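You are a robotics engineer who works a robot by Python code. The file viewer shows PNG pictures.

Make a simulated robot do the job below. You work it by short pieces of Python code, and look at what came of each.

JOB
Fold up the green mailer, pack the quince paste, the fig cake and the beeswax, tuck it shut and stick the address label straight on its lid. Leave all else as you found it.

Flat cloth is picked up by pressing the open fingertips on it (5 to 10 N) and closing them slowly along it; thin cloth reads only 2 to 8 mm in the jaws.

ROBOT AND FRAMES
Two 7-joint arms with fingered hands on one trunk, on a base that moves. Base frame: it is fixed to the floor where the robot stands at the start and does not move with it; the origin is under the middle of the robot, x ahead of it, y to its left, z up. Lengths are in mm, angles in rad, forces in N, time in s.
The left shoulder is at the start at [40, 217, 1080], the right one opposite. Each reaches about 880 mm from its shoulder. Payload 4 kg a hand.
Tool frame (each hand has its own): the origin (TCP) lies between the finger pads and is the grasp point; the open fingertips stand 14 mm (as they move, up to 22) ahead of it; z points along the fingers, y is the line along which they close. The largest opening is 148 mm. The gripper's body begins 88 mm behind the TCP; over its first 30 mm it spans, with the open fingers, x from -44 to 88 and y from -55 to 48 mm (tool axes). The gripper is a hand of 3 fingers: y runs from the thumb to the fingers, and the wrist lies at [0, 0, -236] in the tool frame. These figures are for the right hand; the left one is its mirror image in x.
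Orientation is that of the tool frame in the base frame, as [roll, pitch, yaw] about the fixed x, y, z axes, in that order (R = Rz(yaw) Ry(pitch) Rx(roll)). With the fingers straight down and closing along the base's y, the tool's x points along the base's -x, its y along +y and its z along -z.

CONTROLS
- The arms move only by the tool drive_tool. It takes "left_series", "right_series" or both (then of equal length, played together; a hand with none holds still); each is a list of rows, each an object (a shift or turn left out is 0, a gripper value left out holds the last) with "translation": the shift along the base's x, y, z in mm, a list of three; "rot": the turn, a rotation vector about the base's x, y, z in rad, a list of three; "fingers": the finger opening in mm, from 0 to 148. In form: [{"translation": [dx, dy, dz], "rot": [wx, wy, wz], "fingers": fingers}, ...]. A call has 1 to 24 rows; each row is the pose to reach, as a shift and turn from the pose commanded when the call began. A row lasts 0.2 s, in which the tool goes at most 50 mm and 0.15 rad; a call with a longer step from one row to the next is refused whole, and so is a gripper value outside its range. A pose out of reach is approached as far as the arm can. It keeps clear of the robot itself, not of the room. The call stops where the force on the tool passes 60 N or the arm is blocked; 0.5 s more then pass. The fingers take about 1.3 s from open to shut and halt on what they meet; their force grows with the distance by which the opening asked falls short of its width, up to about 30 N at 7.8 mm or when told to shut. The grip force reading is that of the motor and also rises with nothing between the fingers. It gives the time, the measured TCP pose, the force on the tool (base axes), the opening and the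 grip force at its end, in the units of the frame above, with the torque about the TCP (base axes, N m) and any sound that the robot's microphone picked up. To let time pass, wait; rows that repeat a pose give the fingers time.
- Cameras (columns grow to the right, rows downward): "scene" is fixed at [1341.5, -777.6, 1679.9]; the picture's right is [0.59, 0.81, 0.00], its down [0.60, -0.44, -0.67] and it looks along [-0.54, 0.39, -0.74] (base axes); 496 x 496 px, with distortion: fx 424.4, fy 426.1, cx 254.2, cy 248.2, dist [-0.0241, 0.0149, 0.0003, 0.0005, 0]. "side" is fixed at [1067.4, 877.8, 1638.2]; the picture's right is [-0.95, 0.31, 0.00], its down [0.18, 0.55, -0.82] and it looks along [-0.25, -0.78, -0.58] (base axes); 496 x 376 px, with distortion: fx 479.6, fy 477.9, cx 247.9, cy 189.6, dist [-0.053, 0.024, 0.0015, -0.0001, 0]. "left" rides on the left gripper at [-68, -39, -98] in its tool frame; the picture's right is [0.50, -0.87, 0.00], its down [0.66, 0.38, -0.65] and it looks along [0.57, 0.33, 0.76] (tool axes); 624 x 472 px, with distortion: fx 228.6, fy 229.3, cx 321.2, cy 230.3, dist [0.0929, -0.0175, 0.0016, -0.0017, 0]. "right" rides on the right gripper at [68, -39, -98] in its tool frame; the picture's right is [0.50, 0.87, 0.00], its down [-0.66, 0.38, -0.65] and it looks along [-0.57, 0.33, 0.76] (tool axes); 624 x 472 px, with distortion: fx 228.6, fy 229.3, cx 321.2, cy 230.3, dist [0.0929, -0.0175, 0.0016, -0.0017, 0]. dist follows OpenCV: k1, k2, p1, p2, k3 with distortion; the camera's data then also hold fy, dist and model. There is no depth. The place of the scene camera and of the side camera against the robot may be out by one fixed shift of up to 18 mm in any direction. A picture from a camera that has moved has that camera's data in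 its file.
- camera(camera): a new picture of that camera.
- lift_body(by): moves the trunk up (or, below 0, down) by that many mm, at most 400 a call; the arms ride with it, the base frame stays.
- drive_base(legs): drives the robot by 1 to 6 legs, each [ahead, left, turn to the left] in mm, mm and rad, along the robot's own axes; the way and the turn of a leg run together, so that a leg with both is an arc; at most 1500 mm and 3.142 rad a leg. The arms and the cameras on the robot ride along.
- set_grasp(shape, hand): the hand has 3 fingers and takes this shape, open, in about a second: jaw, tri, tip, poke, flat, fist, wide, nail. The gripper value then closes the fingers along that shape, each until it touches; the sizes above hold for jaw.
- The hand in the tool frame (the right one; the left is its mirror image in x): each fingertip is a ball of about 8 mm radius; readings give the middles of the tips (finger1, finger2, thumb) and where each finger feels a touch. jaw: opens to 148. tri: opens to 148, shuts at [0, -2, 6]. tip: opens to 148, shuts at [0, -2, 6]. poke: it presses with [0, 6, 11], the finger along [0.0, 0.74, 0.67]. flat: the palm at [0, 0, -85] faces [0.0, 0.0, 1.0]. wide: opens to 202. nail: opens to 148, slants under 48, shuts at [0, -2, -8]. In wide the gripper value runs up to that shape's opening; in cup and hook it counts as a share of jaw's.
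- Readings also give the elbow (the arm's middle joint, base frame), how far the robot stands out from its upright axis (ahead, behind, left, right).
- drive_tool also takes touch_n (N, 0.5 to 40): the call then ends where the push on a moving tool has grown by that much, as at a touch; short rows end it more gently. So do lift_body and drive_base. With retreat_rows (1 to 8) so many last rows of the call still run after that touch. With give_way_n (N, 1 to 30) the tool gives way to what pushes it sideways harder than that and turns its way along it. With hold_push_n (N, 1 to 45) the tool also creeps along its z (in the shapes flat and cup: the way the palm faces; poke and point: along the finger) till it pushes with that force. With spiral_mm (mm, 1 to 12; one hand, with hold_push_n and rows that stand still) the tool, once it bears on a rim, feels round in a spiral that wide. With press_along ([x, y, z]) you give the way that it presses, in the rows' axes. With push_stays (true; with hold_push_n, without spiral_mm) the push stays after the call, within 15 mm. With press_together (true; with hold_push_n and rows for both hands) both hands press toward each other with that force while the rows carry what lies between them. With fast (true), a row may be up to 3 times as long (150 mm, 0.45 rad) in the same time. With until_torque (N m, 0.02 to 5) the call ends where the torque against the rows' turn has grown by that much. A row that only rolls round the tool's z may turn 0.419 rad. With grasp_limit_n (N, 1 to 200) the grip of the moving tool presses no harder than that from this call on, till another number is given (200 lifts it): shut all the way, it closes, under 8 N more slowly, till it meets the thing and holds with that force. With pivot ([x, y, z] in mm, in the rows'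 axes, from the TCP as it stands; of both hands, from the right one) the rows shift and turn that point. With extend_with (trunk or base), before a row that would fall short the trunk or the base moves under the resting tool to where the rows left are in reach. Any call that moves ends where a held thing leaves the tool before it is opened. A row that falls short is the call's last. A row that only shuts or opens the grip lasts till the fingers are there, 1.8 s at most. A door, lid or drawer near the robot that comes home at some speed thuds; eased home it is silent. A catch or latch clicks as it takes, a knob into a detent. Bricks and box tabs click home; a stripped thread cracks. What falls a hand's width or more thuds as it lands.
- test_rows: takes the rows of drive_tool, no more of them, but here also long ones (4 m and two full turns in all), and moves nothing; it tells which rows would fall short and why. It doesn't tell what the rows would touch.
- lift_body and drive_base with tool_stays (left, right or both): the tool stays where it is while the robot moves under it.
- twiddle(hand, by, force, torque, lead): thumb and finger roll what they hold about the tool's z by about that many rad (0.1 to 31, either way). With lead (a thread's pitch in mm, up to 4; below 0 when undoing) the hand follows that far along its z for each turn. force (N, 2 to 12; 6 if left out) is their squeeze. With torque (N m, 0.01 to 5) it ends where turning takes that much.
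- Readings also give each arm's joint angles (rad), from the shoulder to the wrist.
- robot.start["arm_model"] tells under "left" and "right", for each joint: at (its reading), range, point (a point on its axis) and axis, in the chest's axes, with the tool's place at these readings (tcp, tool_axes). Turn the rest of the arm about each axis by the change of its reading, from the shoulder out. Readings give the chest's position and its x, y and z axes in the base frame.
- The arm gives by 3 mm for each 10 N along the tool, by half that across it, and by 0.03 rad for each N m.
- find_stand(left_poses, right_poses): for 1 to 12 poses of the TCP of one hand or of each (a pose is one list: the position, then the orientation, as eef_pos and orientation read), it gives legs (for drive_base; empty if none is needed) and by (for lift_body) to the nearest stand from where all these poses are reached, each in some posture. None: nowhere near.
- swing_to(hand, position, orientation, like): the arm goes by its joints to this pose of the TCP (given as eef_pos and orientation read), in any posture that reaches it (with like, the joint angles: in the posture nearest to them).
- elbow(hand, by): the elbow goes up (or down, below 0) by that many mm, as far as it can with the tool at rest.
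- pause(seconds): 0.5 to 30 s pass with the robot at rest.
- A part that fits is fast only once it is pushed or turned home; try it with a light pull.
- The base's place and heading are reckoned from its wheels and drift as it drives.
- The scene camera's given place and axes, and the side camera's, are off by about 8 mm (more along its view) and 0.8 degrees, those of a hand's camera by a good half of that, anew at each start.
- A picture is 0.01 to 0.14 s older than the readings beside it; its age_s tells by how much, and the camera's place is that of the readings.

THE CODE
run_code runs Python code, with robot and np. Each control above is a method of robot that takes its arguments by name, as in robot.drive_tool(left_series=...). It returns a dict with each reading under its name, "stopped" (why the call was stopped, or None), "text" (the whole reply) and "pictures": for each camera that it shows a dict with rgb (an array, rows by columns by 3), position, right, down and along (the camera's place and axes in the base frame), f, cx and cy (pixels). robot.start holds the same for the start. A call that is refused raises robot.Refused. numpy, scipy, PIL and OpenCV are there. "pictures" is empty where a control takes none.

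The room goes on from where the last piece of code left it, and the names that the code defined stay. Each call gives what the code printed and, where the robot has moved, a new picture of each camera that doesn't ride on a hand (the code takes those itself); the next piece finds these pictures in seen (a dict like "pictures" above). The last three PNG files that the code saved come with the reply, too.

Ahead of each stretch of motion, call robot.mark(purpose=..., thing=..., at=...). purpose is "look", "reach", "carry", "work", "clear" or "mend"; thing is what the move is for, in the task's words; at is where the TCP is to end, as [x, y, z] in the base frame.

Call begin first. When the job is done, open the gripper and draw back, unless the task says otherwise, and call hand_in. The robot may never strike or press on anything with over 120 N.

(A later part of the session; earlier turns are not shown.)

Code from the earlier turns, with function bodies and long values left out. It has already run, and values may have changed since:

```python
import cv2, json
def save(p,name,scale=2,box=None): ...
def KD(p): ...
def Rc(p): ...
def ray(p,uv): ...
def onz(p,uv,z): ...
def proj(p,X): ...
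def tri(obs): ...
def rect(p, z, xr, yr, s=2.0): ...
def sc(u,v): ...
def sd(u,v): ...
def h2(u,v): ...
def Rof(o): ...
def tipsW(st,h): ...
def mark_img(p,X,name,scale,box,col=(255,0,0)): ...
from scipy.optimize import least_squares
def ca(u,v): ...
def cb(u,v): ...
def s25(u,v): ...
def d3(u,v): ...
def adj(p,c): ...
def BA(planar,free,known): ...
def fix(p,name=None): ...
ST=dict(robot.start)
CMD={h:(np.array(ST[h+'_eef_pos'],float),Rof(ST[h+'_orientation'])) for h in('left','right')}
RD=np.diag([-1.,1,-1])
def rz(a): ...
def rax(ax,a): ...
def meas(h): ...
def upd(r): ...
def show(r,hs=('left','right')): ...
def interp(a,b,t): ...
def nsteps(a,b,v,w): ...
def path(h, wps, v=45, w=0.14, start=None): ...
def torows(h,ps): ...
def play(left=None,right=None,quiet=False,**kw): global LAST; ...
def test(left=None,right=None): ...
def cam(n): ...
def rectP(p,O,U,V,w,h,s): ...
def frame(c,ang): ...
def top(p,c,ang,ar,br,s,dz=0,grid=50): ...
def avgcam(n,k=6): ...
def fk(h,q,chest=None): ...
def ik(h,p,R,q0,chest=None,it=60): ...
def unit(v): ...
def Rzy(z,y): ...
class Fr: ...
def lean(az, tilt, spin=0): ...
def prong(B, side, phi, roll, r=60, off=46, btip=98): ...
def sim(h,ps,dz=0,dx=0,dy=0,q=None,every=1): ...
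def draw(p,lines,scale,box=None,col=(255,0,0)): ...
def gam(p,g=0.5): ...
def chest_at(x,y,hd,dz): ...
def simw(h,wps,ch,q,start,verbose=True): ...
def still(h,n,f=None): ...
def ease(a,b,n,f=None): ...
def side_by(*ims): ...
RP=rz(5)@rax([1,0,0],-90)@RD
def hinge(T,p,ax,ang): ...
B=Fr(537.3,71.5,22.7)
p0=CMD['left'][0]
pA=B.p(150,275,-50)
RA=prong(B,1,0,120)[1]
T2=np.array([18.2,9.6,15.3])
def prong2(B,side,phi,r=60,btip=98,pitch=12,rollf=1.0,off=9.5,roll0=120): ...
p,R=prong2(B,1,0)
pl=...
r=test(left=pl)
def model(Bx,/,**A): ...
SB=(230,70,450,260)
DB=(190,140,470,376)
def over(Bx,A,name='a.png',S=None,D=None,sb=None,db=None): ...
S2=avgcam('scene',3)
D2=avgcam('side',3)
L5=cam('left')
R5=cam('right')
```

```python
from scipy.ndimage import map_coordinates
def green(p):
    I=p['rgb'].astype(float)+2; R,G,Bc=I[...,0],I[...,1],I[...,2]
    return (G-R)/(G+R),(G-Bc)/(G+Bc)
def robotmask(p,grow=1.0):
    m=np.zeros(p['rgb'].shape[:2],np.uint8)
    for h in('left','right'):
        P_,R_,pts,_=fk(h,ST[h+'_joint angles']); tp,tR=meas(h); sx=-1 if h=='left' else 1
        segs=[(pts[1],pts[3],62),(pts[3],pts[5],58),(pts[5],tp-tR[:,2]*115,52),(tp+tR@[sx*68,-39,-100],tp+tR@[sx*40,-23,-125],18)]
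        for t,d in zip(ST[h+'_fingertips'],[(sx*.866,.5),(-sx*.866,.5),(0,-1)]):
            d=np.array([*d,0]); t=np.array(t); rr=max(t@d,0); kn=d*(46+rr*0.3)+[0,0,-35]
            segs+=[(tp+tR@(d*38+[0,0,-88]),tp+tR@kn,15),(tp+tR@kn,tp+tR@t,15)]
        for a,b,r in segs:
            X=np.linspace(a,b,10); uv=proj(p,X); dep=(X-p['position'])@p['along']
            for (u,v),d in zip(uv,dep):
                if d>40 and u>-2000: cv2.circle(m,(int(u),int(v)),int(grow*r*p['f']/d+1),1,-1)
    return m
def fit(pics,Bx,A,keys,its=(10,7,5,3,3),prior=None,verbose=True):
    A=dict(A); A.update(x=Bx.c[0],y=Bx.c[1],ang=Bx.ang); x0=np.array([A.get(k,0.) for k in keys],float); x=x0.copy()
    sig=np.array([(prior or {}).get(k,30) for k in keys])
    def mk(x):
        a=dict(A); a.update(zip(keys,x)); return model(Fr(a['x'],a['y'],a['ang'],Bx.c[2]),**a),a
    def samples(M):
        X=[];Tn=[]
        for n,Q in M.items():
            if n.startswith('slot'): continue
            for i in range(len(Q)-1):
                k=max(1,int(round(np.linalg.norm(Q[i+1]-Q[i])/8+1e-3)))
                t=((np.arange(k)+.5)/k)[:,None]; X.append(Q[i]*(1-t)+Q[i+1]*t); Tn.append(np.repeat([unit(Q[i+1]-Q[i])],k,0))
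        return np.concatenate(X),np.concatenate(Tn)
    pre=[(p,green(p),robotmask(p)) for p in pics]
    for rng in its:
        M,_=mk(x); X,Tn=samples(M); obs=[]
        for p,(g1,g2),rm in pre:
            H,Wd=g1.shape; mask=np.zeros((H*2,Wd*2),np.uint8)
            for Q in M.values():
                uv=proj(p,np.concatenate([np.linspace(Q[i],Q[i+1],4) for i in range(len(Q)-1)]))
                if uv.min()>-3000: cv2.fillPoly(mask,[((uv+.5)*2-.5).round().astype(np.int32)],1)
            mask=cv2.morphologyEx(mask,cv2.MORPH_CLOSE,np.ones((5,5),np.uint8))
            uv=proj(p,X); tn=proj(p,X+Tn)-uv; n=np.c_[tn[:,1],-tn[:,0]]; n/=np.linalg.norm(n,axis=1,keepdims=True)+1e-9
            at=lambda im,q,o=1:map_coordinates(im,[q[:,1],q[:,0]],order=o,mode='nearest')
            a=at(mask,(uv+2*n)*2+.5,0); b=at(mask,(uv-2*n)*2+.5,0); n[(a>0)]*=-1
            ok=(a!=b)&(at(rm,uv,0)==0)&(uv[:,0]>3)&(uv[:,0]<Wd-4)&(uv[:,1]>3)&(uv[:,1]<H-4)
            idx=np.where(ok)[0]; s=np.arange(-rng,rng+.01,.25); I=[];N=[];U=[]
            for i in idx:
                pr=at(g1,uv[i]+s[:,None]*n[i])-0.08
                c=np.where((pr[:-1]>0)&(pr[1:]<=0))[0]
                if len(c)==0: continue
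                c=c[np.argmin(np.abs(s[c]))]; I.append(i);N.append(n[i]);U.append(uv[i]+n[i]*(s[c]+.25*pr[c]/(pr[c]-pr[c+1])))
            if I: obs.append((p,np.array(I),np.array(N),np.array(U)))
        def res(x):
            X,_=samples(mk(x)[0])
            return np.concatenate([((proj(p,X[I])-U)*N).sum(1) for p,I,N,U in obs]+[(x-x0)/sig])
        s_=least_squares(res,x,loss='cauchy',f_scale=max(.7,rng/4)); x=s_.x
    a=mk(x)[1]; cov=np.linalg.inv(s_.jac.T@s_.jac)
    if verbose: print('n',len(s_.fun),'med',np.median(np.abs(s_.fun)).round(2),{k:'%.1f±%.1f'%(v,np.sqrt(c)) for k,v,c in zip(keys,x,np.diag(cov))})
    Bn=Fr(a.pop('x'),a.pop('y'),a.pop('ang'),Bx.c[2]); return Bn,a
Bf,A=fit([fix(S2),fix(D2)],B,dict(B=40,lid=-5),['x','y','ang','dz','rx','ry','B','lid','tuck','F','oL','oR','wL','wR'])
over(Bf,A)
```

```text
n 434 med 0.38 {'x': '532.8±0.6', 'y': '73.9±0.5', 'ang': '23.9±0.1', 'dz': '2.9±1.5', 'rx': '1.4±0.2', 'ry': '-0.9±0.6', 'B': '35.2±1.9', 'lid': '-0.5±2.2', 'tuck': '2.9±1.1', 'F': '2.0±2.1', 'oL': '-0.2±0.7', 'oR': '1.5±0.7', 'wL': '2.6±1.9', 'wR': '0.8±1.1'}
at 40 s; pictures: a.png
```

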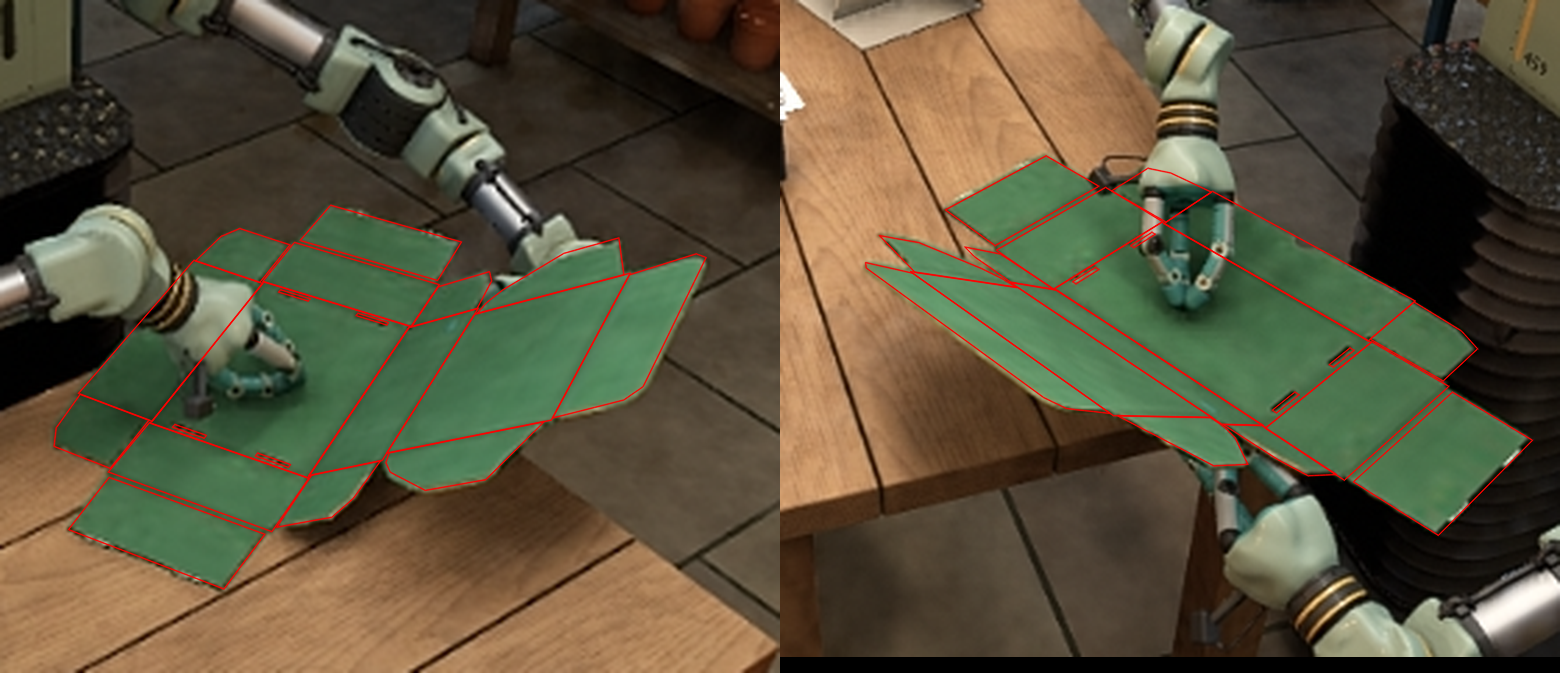

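```python
robot.mark(purpose='work',thing='green mailer back wall',at=prong2(B,1,110)[0].tolist())
r=play(right=still('right',4),hold_push_n=28,press_along=[0,0,-1],push_stays=True)
B=Fr(533,74,23.8)
fs=np.arange(51,112,6.)
pl=[(*prong2(B,1,f,r=np.interp(f,[45,80],[60,66]),btip=np.interp(f,[50,90],[98,66])),None) for f in fs]
r=test(left=pl)
if 'would fall short' not in r['text']:
    r=play(left=pl); show(r,('right',))
    S2=avgcam('scene',3); D2=avgcam('side',3)
    Bf,A=fit([fix(S2),fix(D2)],B,dict(B=103),['x','y','ang','dz','rx','ry','B','lid','tuck','F','oL','oR','wL','wR'])
    SB=(230,30,450,260); DB=(190,110,470,376)
    over(Bf,A)
```

```text
t 41.9 stopped: None
  right pos [552.8, 57.7, 800.2] ori [-2.559, 0.689, -1.177] F [-5.9, -2.7, 26.5] T [-0.5, 0.26, -0.05] w 0.0 g 30.0
  > left_touch: [-, [27.2, 14.9, -5.2], -]
  > right_touch: [[21.7, 13.1, -4.0], -, -]
every row is in reach
left fingertips at the last pose, as now bent (base frame): [[594.0, 167.0, 837.0], [566.0, 161.0, 847.0], [572.0, 191.0, 820.0]]
t 44.8 stopped: None
  left pos [580.7, 178.3, 856.9] ori [-1.639, -0.165, -2.929] F [2.5, 2.4, 0.8] T [0.05, 0.01, -0.14] w 0.0 g 0.1
  > left_touch: [-, [36.7, 21.9, -36.0], -]
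  > right_touch: [[21.0, 13.2, -4.5], -, -]
t 44.8 stopped: None
  right pos [552.7, 57.7, 800.0] ori [-2.559, 0.687, -1.176] F [-5.2, -3.1, 26.8] T [-0.56, 0.3, -0.09] w 0.0 g 30.0
  > left_touch: [-, [36.7, 21.9, -36.0], -]
  > right_touch: [[21.0, 13.2, -4.5], -, -]
n 407 med 0.22 {'x': '532.1±0.7', 'y': '74.5±0.6', 'ang': '23.8±0.2', 'dz': '-1.0±1.4', 'rx': '0.2±0.2', 'ry': '-1.4±0.7', 'B': '104.2±2.5', 'lid': '11.9±3.6', 'tuck': '-5.2±2.2', 'F': '7.6±2.9', 'oL': '2.2±1.2', 'oR': '1.2±0.6', 'wL': '4.7±2.1', 'wR': '4.6±2.0'}
at 45 s; pictures: scene, side, a.png
```

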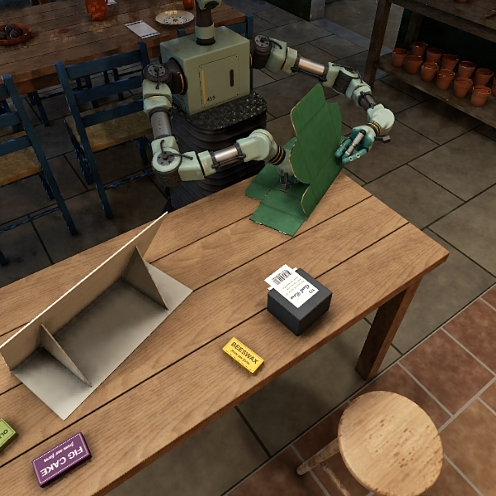

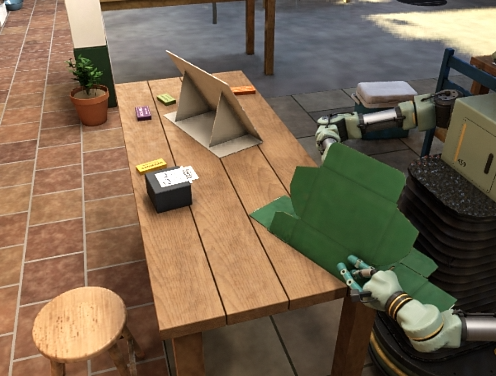

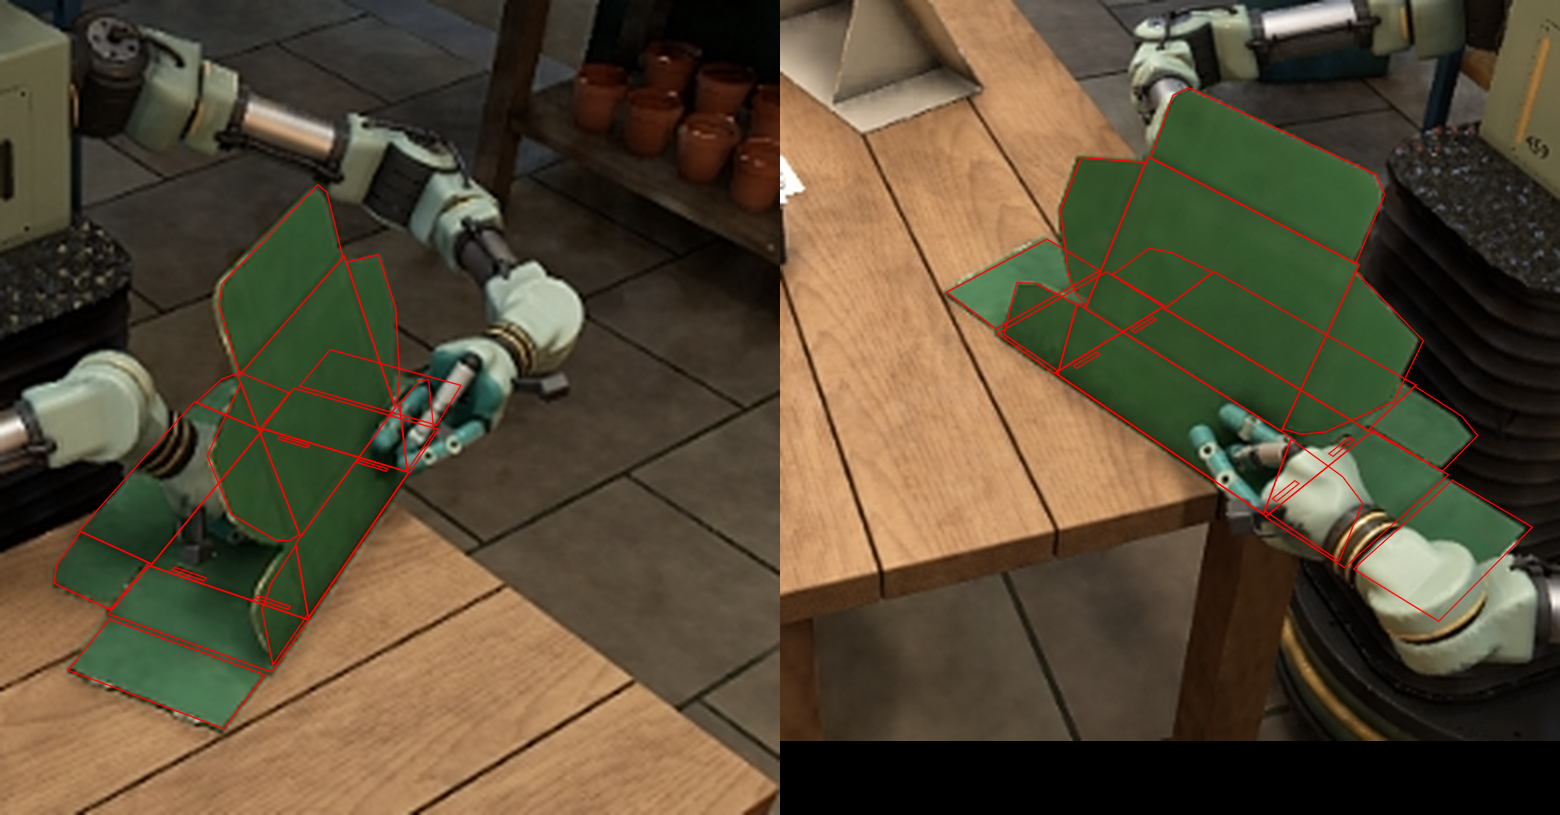

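```python
B=Fr(532.5,74.3,23.8)
def kin(p,R): return (p,R,None)
pl=[(*prong2(B,1,f,r=66,btip=66),None) for f in np.arange(104,68,-7.)]
robot.mark(purpose='work',thing='green mailer back wall',at=pl[-1][0].tolist())
r=play(left=pl)
def look(A0,keys,k=3,name='a.png',Bx=None,prior=None):
    global S2,D2
    S2=avgcam('scene',k); D2=avgcam('side',k)
    Bf,A=fit([fix(S2),fix(D2)],Bx or B,A0,keys,prior=prior)
    over(Bf,A,name); return Bf,A
Bf,A=look(dict(B=78,lid=3),['x','y','ang','B','lid','tuck'])
```

```text
t 47.2 stopped: None
  left pos [621.1, 199.1, 829.8] ori [-1.434, -0.877, -3.033] F [0.7, 0.4, -0.3] T [0.01, -0.01, -0.02] w 0.0 g 0.2
  > right_touch: [[21.0, 14.0, -4.0], -, -]
n 427 med 0.51 {'x': '530.2±0.5', 'y': '72.8±0.6', 'ang': '23.9±0.1', 'B': '73.4±0.7', 'lid': '12.8±1.2', 'tuck': '0.0±30.0'}
at 47 s; pictures: scene, side, a.png
```

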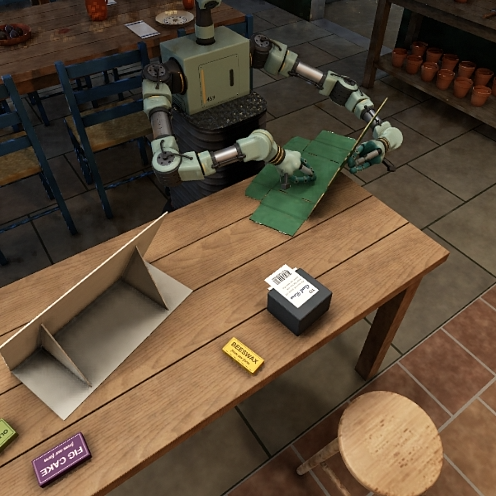

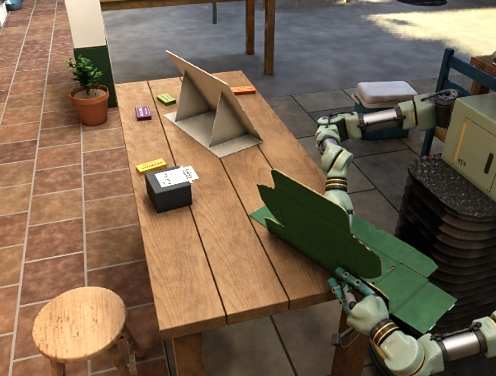

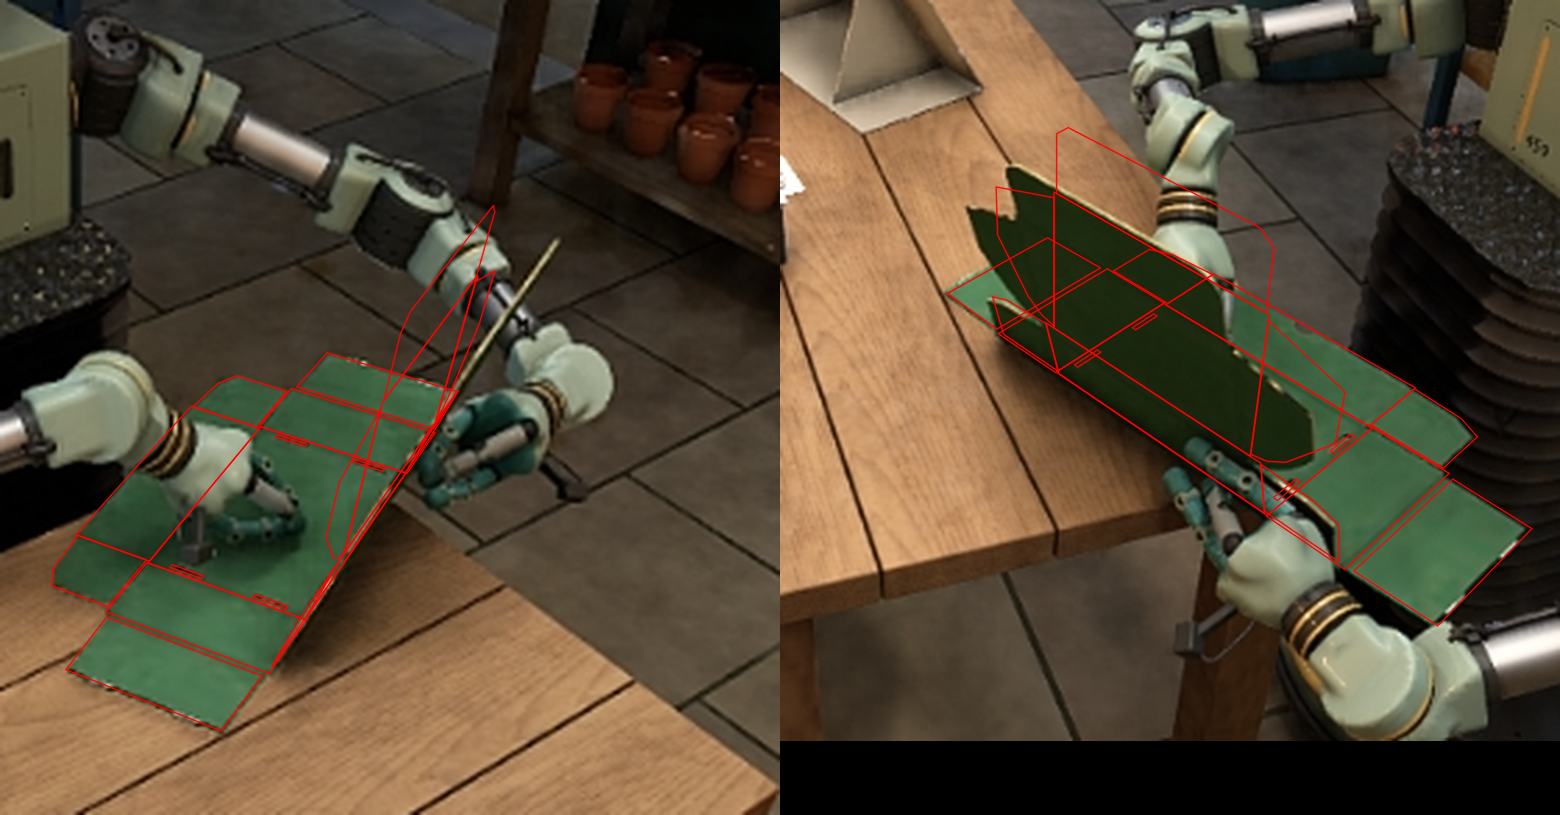

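```python
r=robot.pause(seconds=0.8); upd(r); print(r['left_mean force'],r['left_ft_torque'],r.get('left_touch'))
Bf,A=look(dict(B=70,lid=0),['x','y','ang','B','lid','tuck'])
L5=avgcam('left',3); R5=avgcam('right',3)
M=list(model(Bf,**A).values())
side_by(draw(gam(fix(L5),.6),[],2.5,(150,50,470,350)),draw(fix(R5),M,1.25)).save('c.png')
```

```text
[0.31, -0.08, 0.03] [-0.01, 0.01, 0.03] None
n 514 med 0.48 {'x': '529.8±0.5', 'y': '73.0±0.6', 'ang': '24.0±0.2', 'B': '72.6±0.5', 'lid': '-2.3±0.9', 'tuck': '-2.2±1.5'}
at 48 s; pictures: scene, side, a.png, c.png
```

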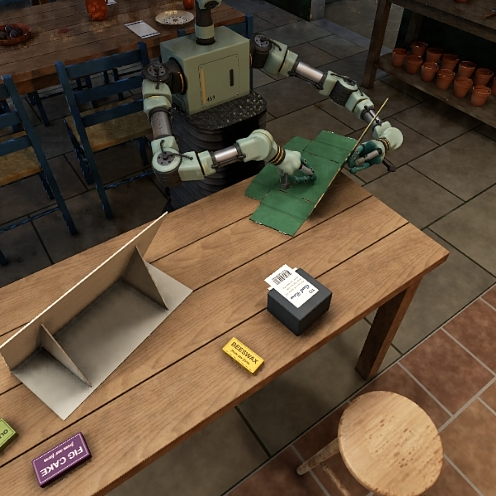

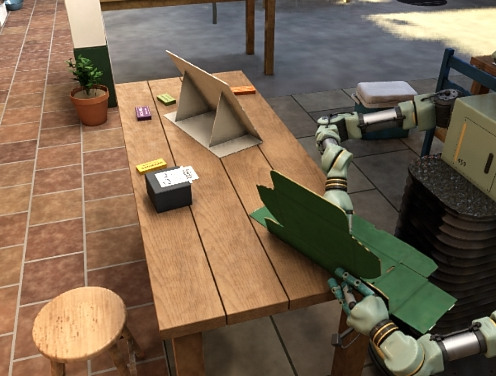

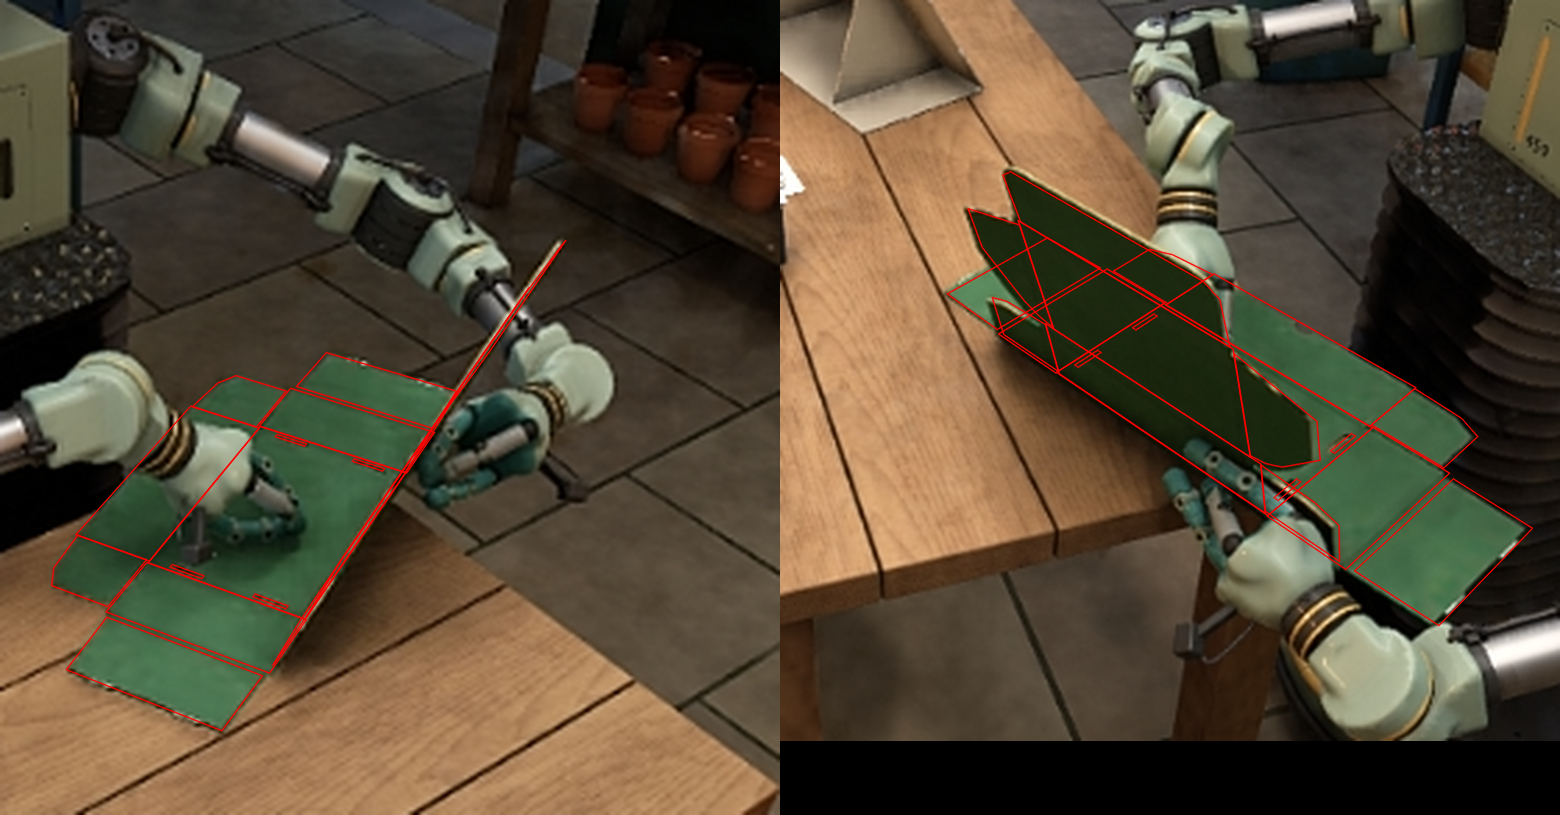

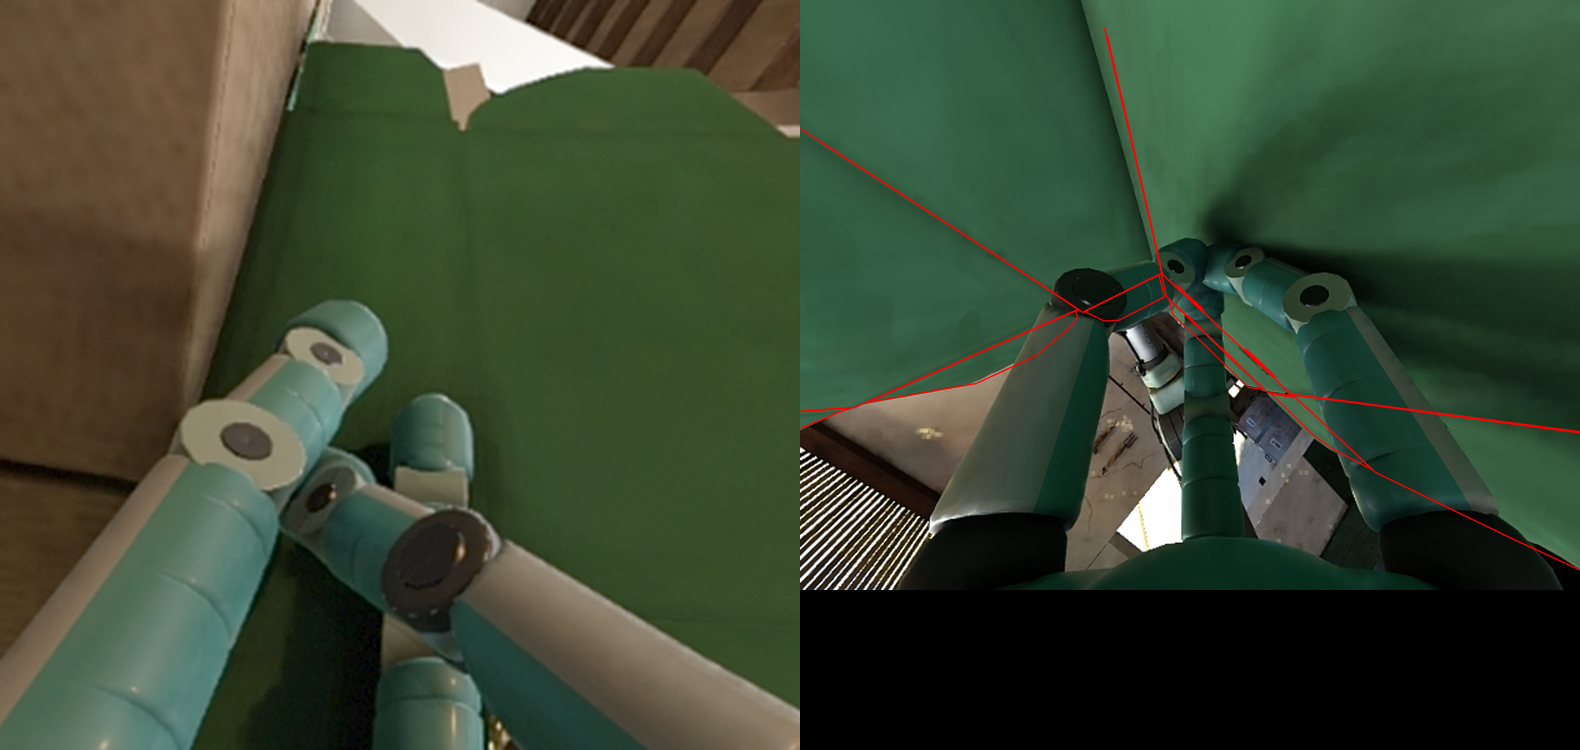

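```python
def finger_pts(r,zt=6.):
    # planar 3-link guess: base, PIP, DIP, tip as (r,z) for tip radius r
    pip=(np.interp(r,[5.5,33,66,82],[40,50,59,64]),np.interp(r,[5.5,82],[-36,-41]))
    dip=(np.interp(r,[5.5,33,66,82],[20,44,71,82]),np.interp(r,[5.5,33,66,82],[-9,-11,-13,-14]))
    return np.array([(38,-88),pip,dip,(r,zt)])
def hand_spheres(h,p,R,w):
    sx=-1 if h=='left' else 1; r=max(5.5,w/2+8) if w>1 else 5.5; S=[]
    for i,d in enumerate([(sx*.866,.5),(-sx*.866,.5),(0,-1)]):
        F=finger_pts(r)
        for j,(n,rad) in enumerate(((5,11),(3,10),(3,8.5))):
            for t in np.linspace(0,1,n+1)[1:]:
                q=F[j]*(1-t)+F[j+1]*t; S.append((d[0]*q[0],d[1]*q[0],q[1],rad,i+1))
        S.append((d[0]*26,d[1]*26,-108,25,0))
    S+=[(0,0,-135,36,0),(0,0,-170,36,0),(0,0,-205,42,0),(0,0,-236,52,0),(sx*72,-41,-104,16,4)]
    S=np.array(S,float); return p+S[:,:3]@R.T,S[:,3],S[:,4].astype(int)
def dpoly(X,Q):
    n=unit(np.cross(Q[1]-Q[0],Q[2]-Q[0])); d=(X-Q[0])@n; Pp=X-np.outer(d,n)
    sg=np.array([np.cross(Q[i+1]-Q[i],Pp-Q[i])@n for i in range(len(Q)-1)])
    ins=(sg>=-1e-6).all(0)|(sg<=1e-6).all(0); de=np.full(len(X),1e9)
    for i in range(len(Q)-1):
        e=Q[i+1]-Q[i]; t=np.clip((X-Q[i])@e/(e@e),0,1); de=np.minimum(de,np.linalg.norm(X-Q[i]-np.outer(t,e),axis=1))
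    return np.where(ins,np.abs(d),de)
PN=['palm','f1','f2','th','cam']
def clear(h,p,R,w,M,lim=15,skip=()):
    X,rad,idn=hand_spheres(h,p,R,w); out={}
    for n,Q in M.items():
        if n.startswith('slot') or n in skip: continue
        d=dpoly(X,Q)-rad-1
        for k in range(5):
            v=d[idn==k].min()
            if v<lim: out[n+':'+PN[k]]=round(v)
    return out
B=Fr(531.5,73.8,23.9)
for a in(112,118,122,126,130): print(a,clear('right',*meas('right'),0,model(B,B=a),skip=('base',)))
print(B.loc(meas('right')[0]))
```

```text
112 {}
118 {'B:th': 8, 'lid:th': 9}
122 {'B:th': 3, 'lid:palm': 12, 'lid:th': 3}
126 {'B:th': -2, 'lid:palm': 2, 'lid:th': -2, 'wR:palm': 10}
130 {'B:th': -8, 'lid:palm': -8, 'lid:th': -8, 'tuck:palm': 4, 'wR:palm': 2}
[ 12.727 -23.359  18.   ]
at 48 s; pictures: none, as the robot has not moved
```

```python
p0,R0m=CMD['right']; p1=p0+B.R@[-19,0,0]
robot.mark(purpose='work',thing='green mailer back wall',at=prong2(B,1,128,r=66,btip=66)[0].tolist())
r=play(right=ease(CMD['right'],(p1,R0m),3)+[(p1,R0m,None)]*2,hold_push_n=22,press_along=[0,0,-1],push_stays=True)
print(B.loc(meas('right')[0]),clear('right',*meas('right'),0,model(B,B=130),skip=('base',)))
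pl=[(*prong2(B,1,f,r=66,btip=66),None) for f in(76,83,90,97,104,111,118,124,128)]
r=play(left=pl)
Bf,A=look(dict(B=129,lid=2),['x','y','ang','B','lid'])
```

```text
t 49.2 stopped: None
  right pos [540.1, 50.9, 799.3] ori [-2.543, 0.691, -1.161] F [7.5, 2.4, 23.0] T [-0.33, 0.02, 0.14] w 0.0 g 30.2
  > right_touch: [[21.9, 12.2, -4.3], -, -]
[ -1.415 -24.421  17.6  ] {'B:th': 6, 'lid:palm': 4, 'lid:th': 3, 'wR:palm': 11}
t 51.6 stopped: None
  left pos [560.0, 171.6, 853.4] ori [-1.703, 0.127, -2.929] F [2.7, 0.5, 2.8] T [0.09, 0.05, -0.05] w 0.0 g 0.0
  > left_touch: [-, [35.2, 18.8, -36.6], -]
  > right_touch: [[21.2, 12.0, -4.1], -, -]
n 408 med 0.38 {'x': '520.4±0.4', 'y': '69.1±0.5', 'ang': '24.1±0.2', 'B': '119.0±1.4', 'lid': '1.1±2.1'}
at 52 s; pictures: scene, side, a.png
```

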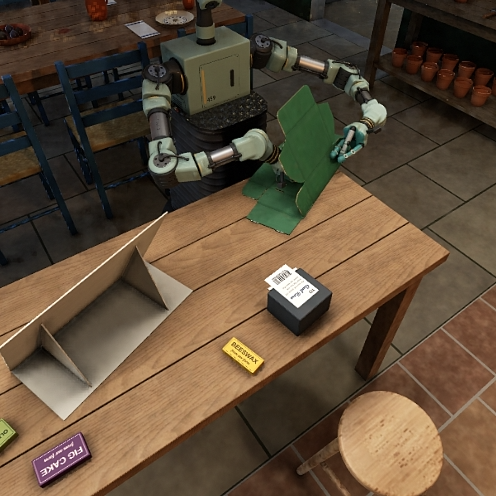

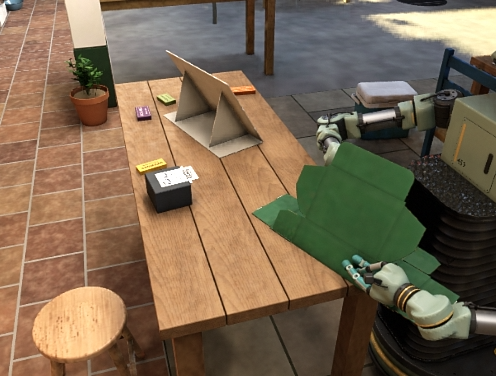

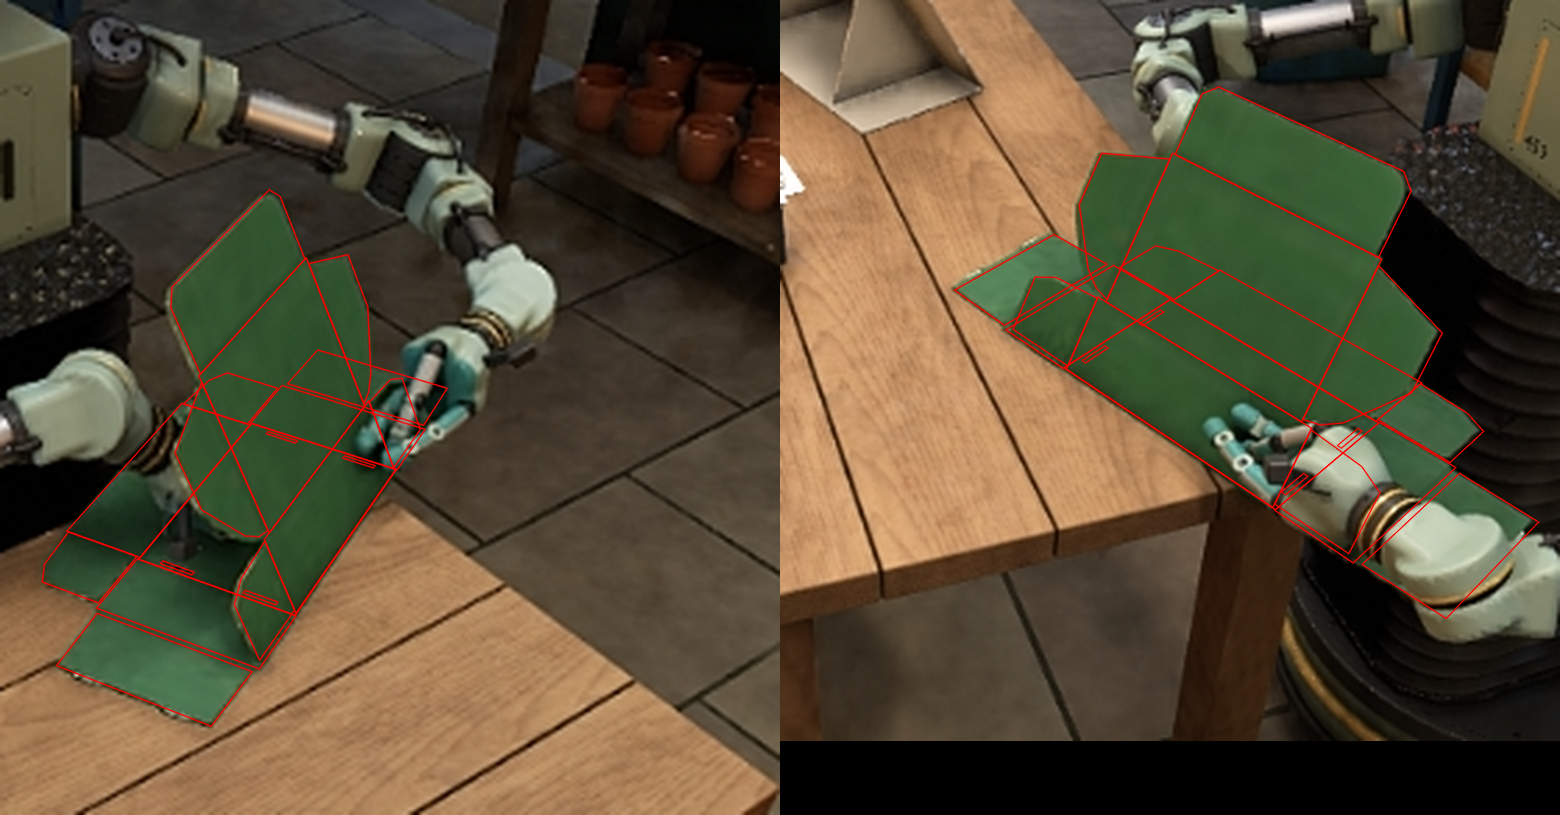

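```python
B=Fr(520.6,69.3,24.1)
p0,R0m=meas('right'); cp=p0+R0m@np.array([21.5,12.3,-4.1]); print(B.loc(cp))
for daz in(0,-15,-30):
  for dt in(0,6):
    Q=rz(daz)@rax([np.sin(np.radians(113)),np.cos(np.radians(113)),0],dt)
    p1=cp+Q@(p0-cp); R1=Q@R0m
    X,rad,idn=hand_spheres('right',p1,R1,0)
    print(daz,dt,'tilt',np.degrees(np.arccos(-R1[2,2])).round(),'low',(X[:,2]-rad).min().round(1),[clear('right',p1,R1,0,model(B,B=a),lim=10,skip=('base',)) for a in(120,130)])
```

```text
[ -2.786 -38.952   1.167]
0 0 tilt 50.0 low 779.6 [{'B:th': 9, 'lid:th': 9}, {'B:th': -5, 'lid:palm': -5, 'lid:th': -5, 'tuck:palm': 9, 'wR:palm': 4}]
0 6 tilt 56.0 low 776.8 [{}, {'B:th': -1, 'lid:palm': 5, 'lid:th': -2, 'wR:palm': 8}]
-15 0 tilt 50.0 low 779.6 [{}, {'B:th': 1, 'lid:palm': 5, 'lid:th': -1}]
-15 6 tilt 56.0 low 776.8 [{}, {'B:th': 6, 'lid:th': 3}]
-30 0 tilt 50.0 low 779.6 [{}, {'B:th': 8, 'lid:th': 5}]
-30 6 tilt 56.0 low 776.8 [{}, {'lid:th': 9}]
at 52 s; pictures: none, as the robot has not moved
```

```python
pr=[(cp+rz(d)@(p0-cp),rz(d)@R0m,None) for d in(-6,-13,-20,-25,-28,-28)]
CMD['right']=(p0,R0m)
r=test(right=pr)
if 'would fall short' not in r['text']:
    robot.mark(purpose='work',thing='green mailer back wall',at=prong2(B,1,129,r=66,btip=66)[0].tolist())
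    r=play(right=pr,hold_push_n=25,press_along=[0,0,-1],push_stays=True)
    r=play(left=[(*prong2(B,1,f,r=66,btip=66),None) for f in(123,127,129)])
    Bf,A=look(dict(B=129,lid=2),['x','y','ang','B','lid'])
```

```text
every row is in reach
right fingertips at the last pose, as now bent (base frame): [[547.0, 46.0, 782.0], [549.0, 53.0, 787.0], [555.0, 44.0, 786.0]]
t 53.4 stopped: None
  right pos [546.5, 45.2, 798.6] ori [-2.545, 0.699, -1.648] F [5.1, -0.9, 24.4] T [-0.31, 0.26, 0.08] w 0.0 g 30.2
  > left_touch: [-, [37.7, 20.6, -35.5], -]
  > right_touch: [[21.7, 12.0, -4.0], -, -]
t 54.4 stopped: None
  left pos [547.4, 165.8, 851.7] ori [-1.701, 0.136, -2.923] F [3.3, 1.1, 0.7] T [0.09, -0.01, -0.15] w 0.0 g 0.0
  > left_touch: [-, [36.9, 21.4, -36.6], -]
  > right_touch: [[20.9, 12.3, -4.5], -, -]
n 397 med 0.3 {'x': '520.3±0.4', 'y': '68.8±0.5', 'ang': '24.2±0.2', 'B': '128.5±1.6', 'lid': '2.6±2.3'}
at 55 s; pictures: scene, side, a.png
```

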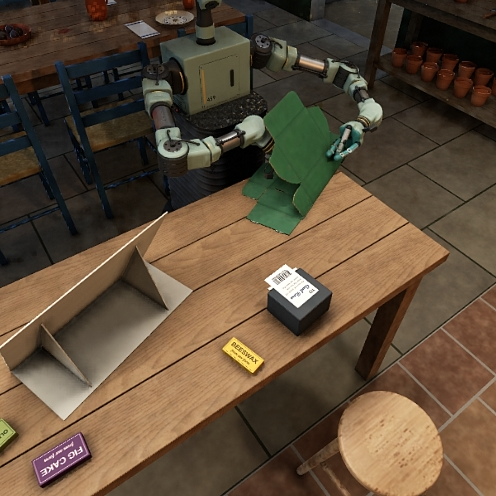

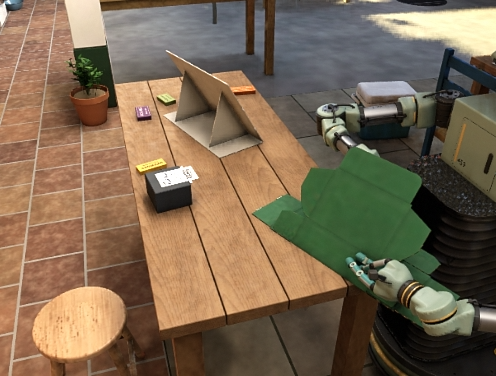

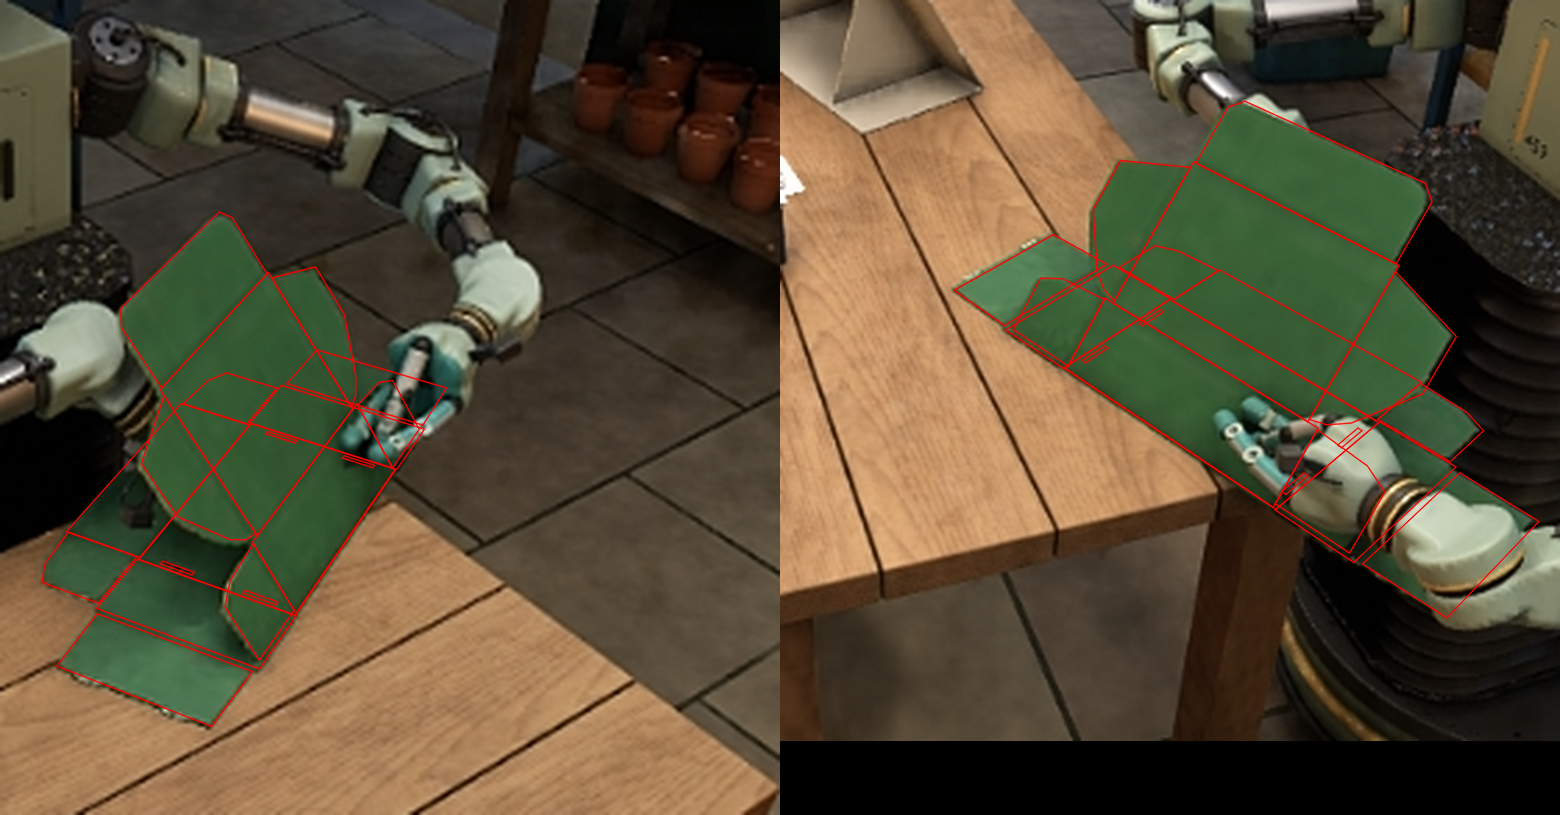

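```python
B=Fr(520.5,69,24.15)
pl=[(*prong2(B,1,f,r=66,btip=np.interp(f,[78,120],[85,66])),None) for f in(122,114,106,98,90,83,78)]
robot.mark(purpose='clear',thing='green mailer back wall',at=pl[-1][0].tolist())
r=play(left=pl)
Bf,A=look(dict(B=87,lid=0),['x','y','ang','B','lid'])
```

```text
t 56.9 stopped: None
  left pos [594.5, 208.6, 837.0] ori [-1.494, -0.727, -2.984] F [0.4, 0.7, -1.2] T [0.0, -0.01, 0.01] w 0.0 g 0.1
  > right_touch: [[20.6, 12.1, -4.3], -, -]
n 406 med 0.32 {'x': '519.1±0.4', 'y': '67.4±0.4', 'ang': '24.2±0.1', 'B': '90.7±1.1', 'lid': '0.5±1.5'}
at 57 s; pictures: scene, side, a.png
```

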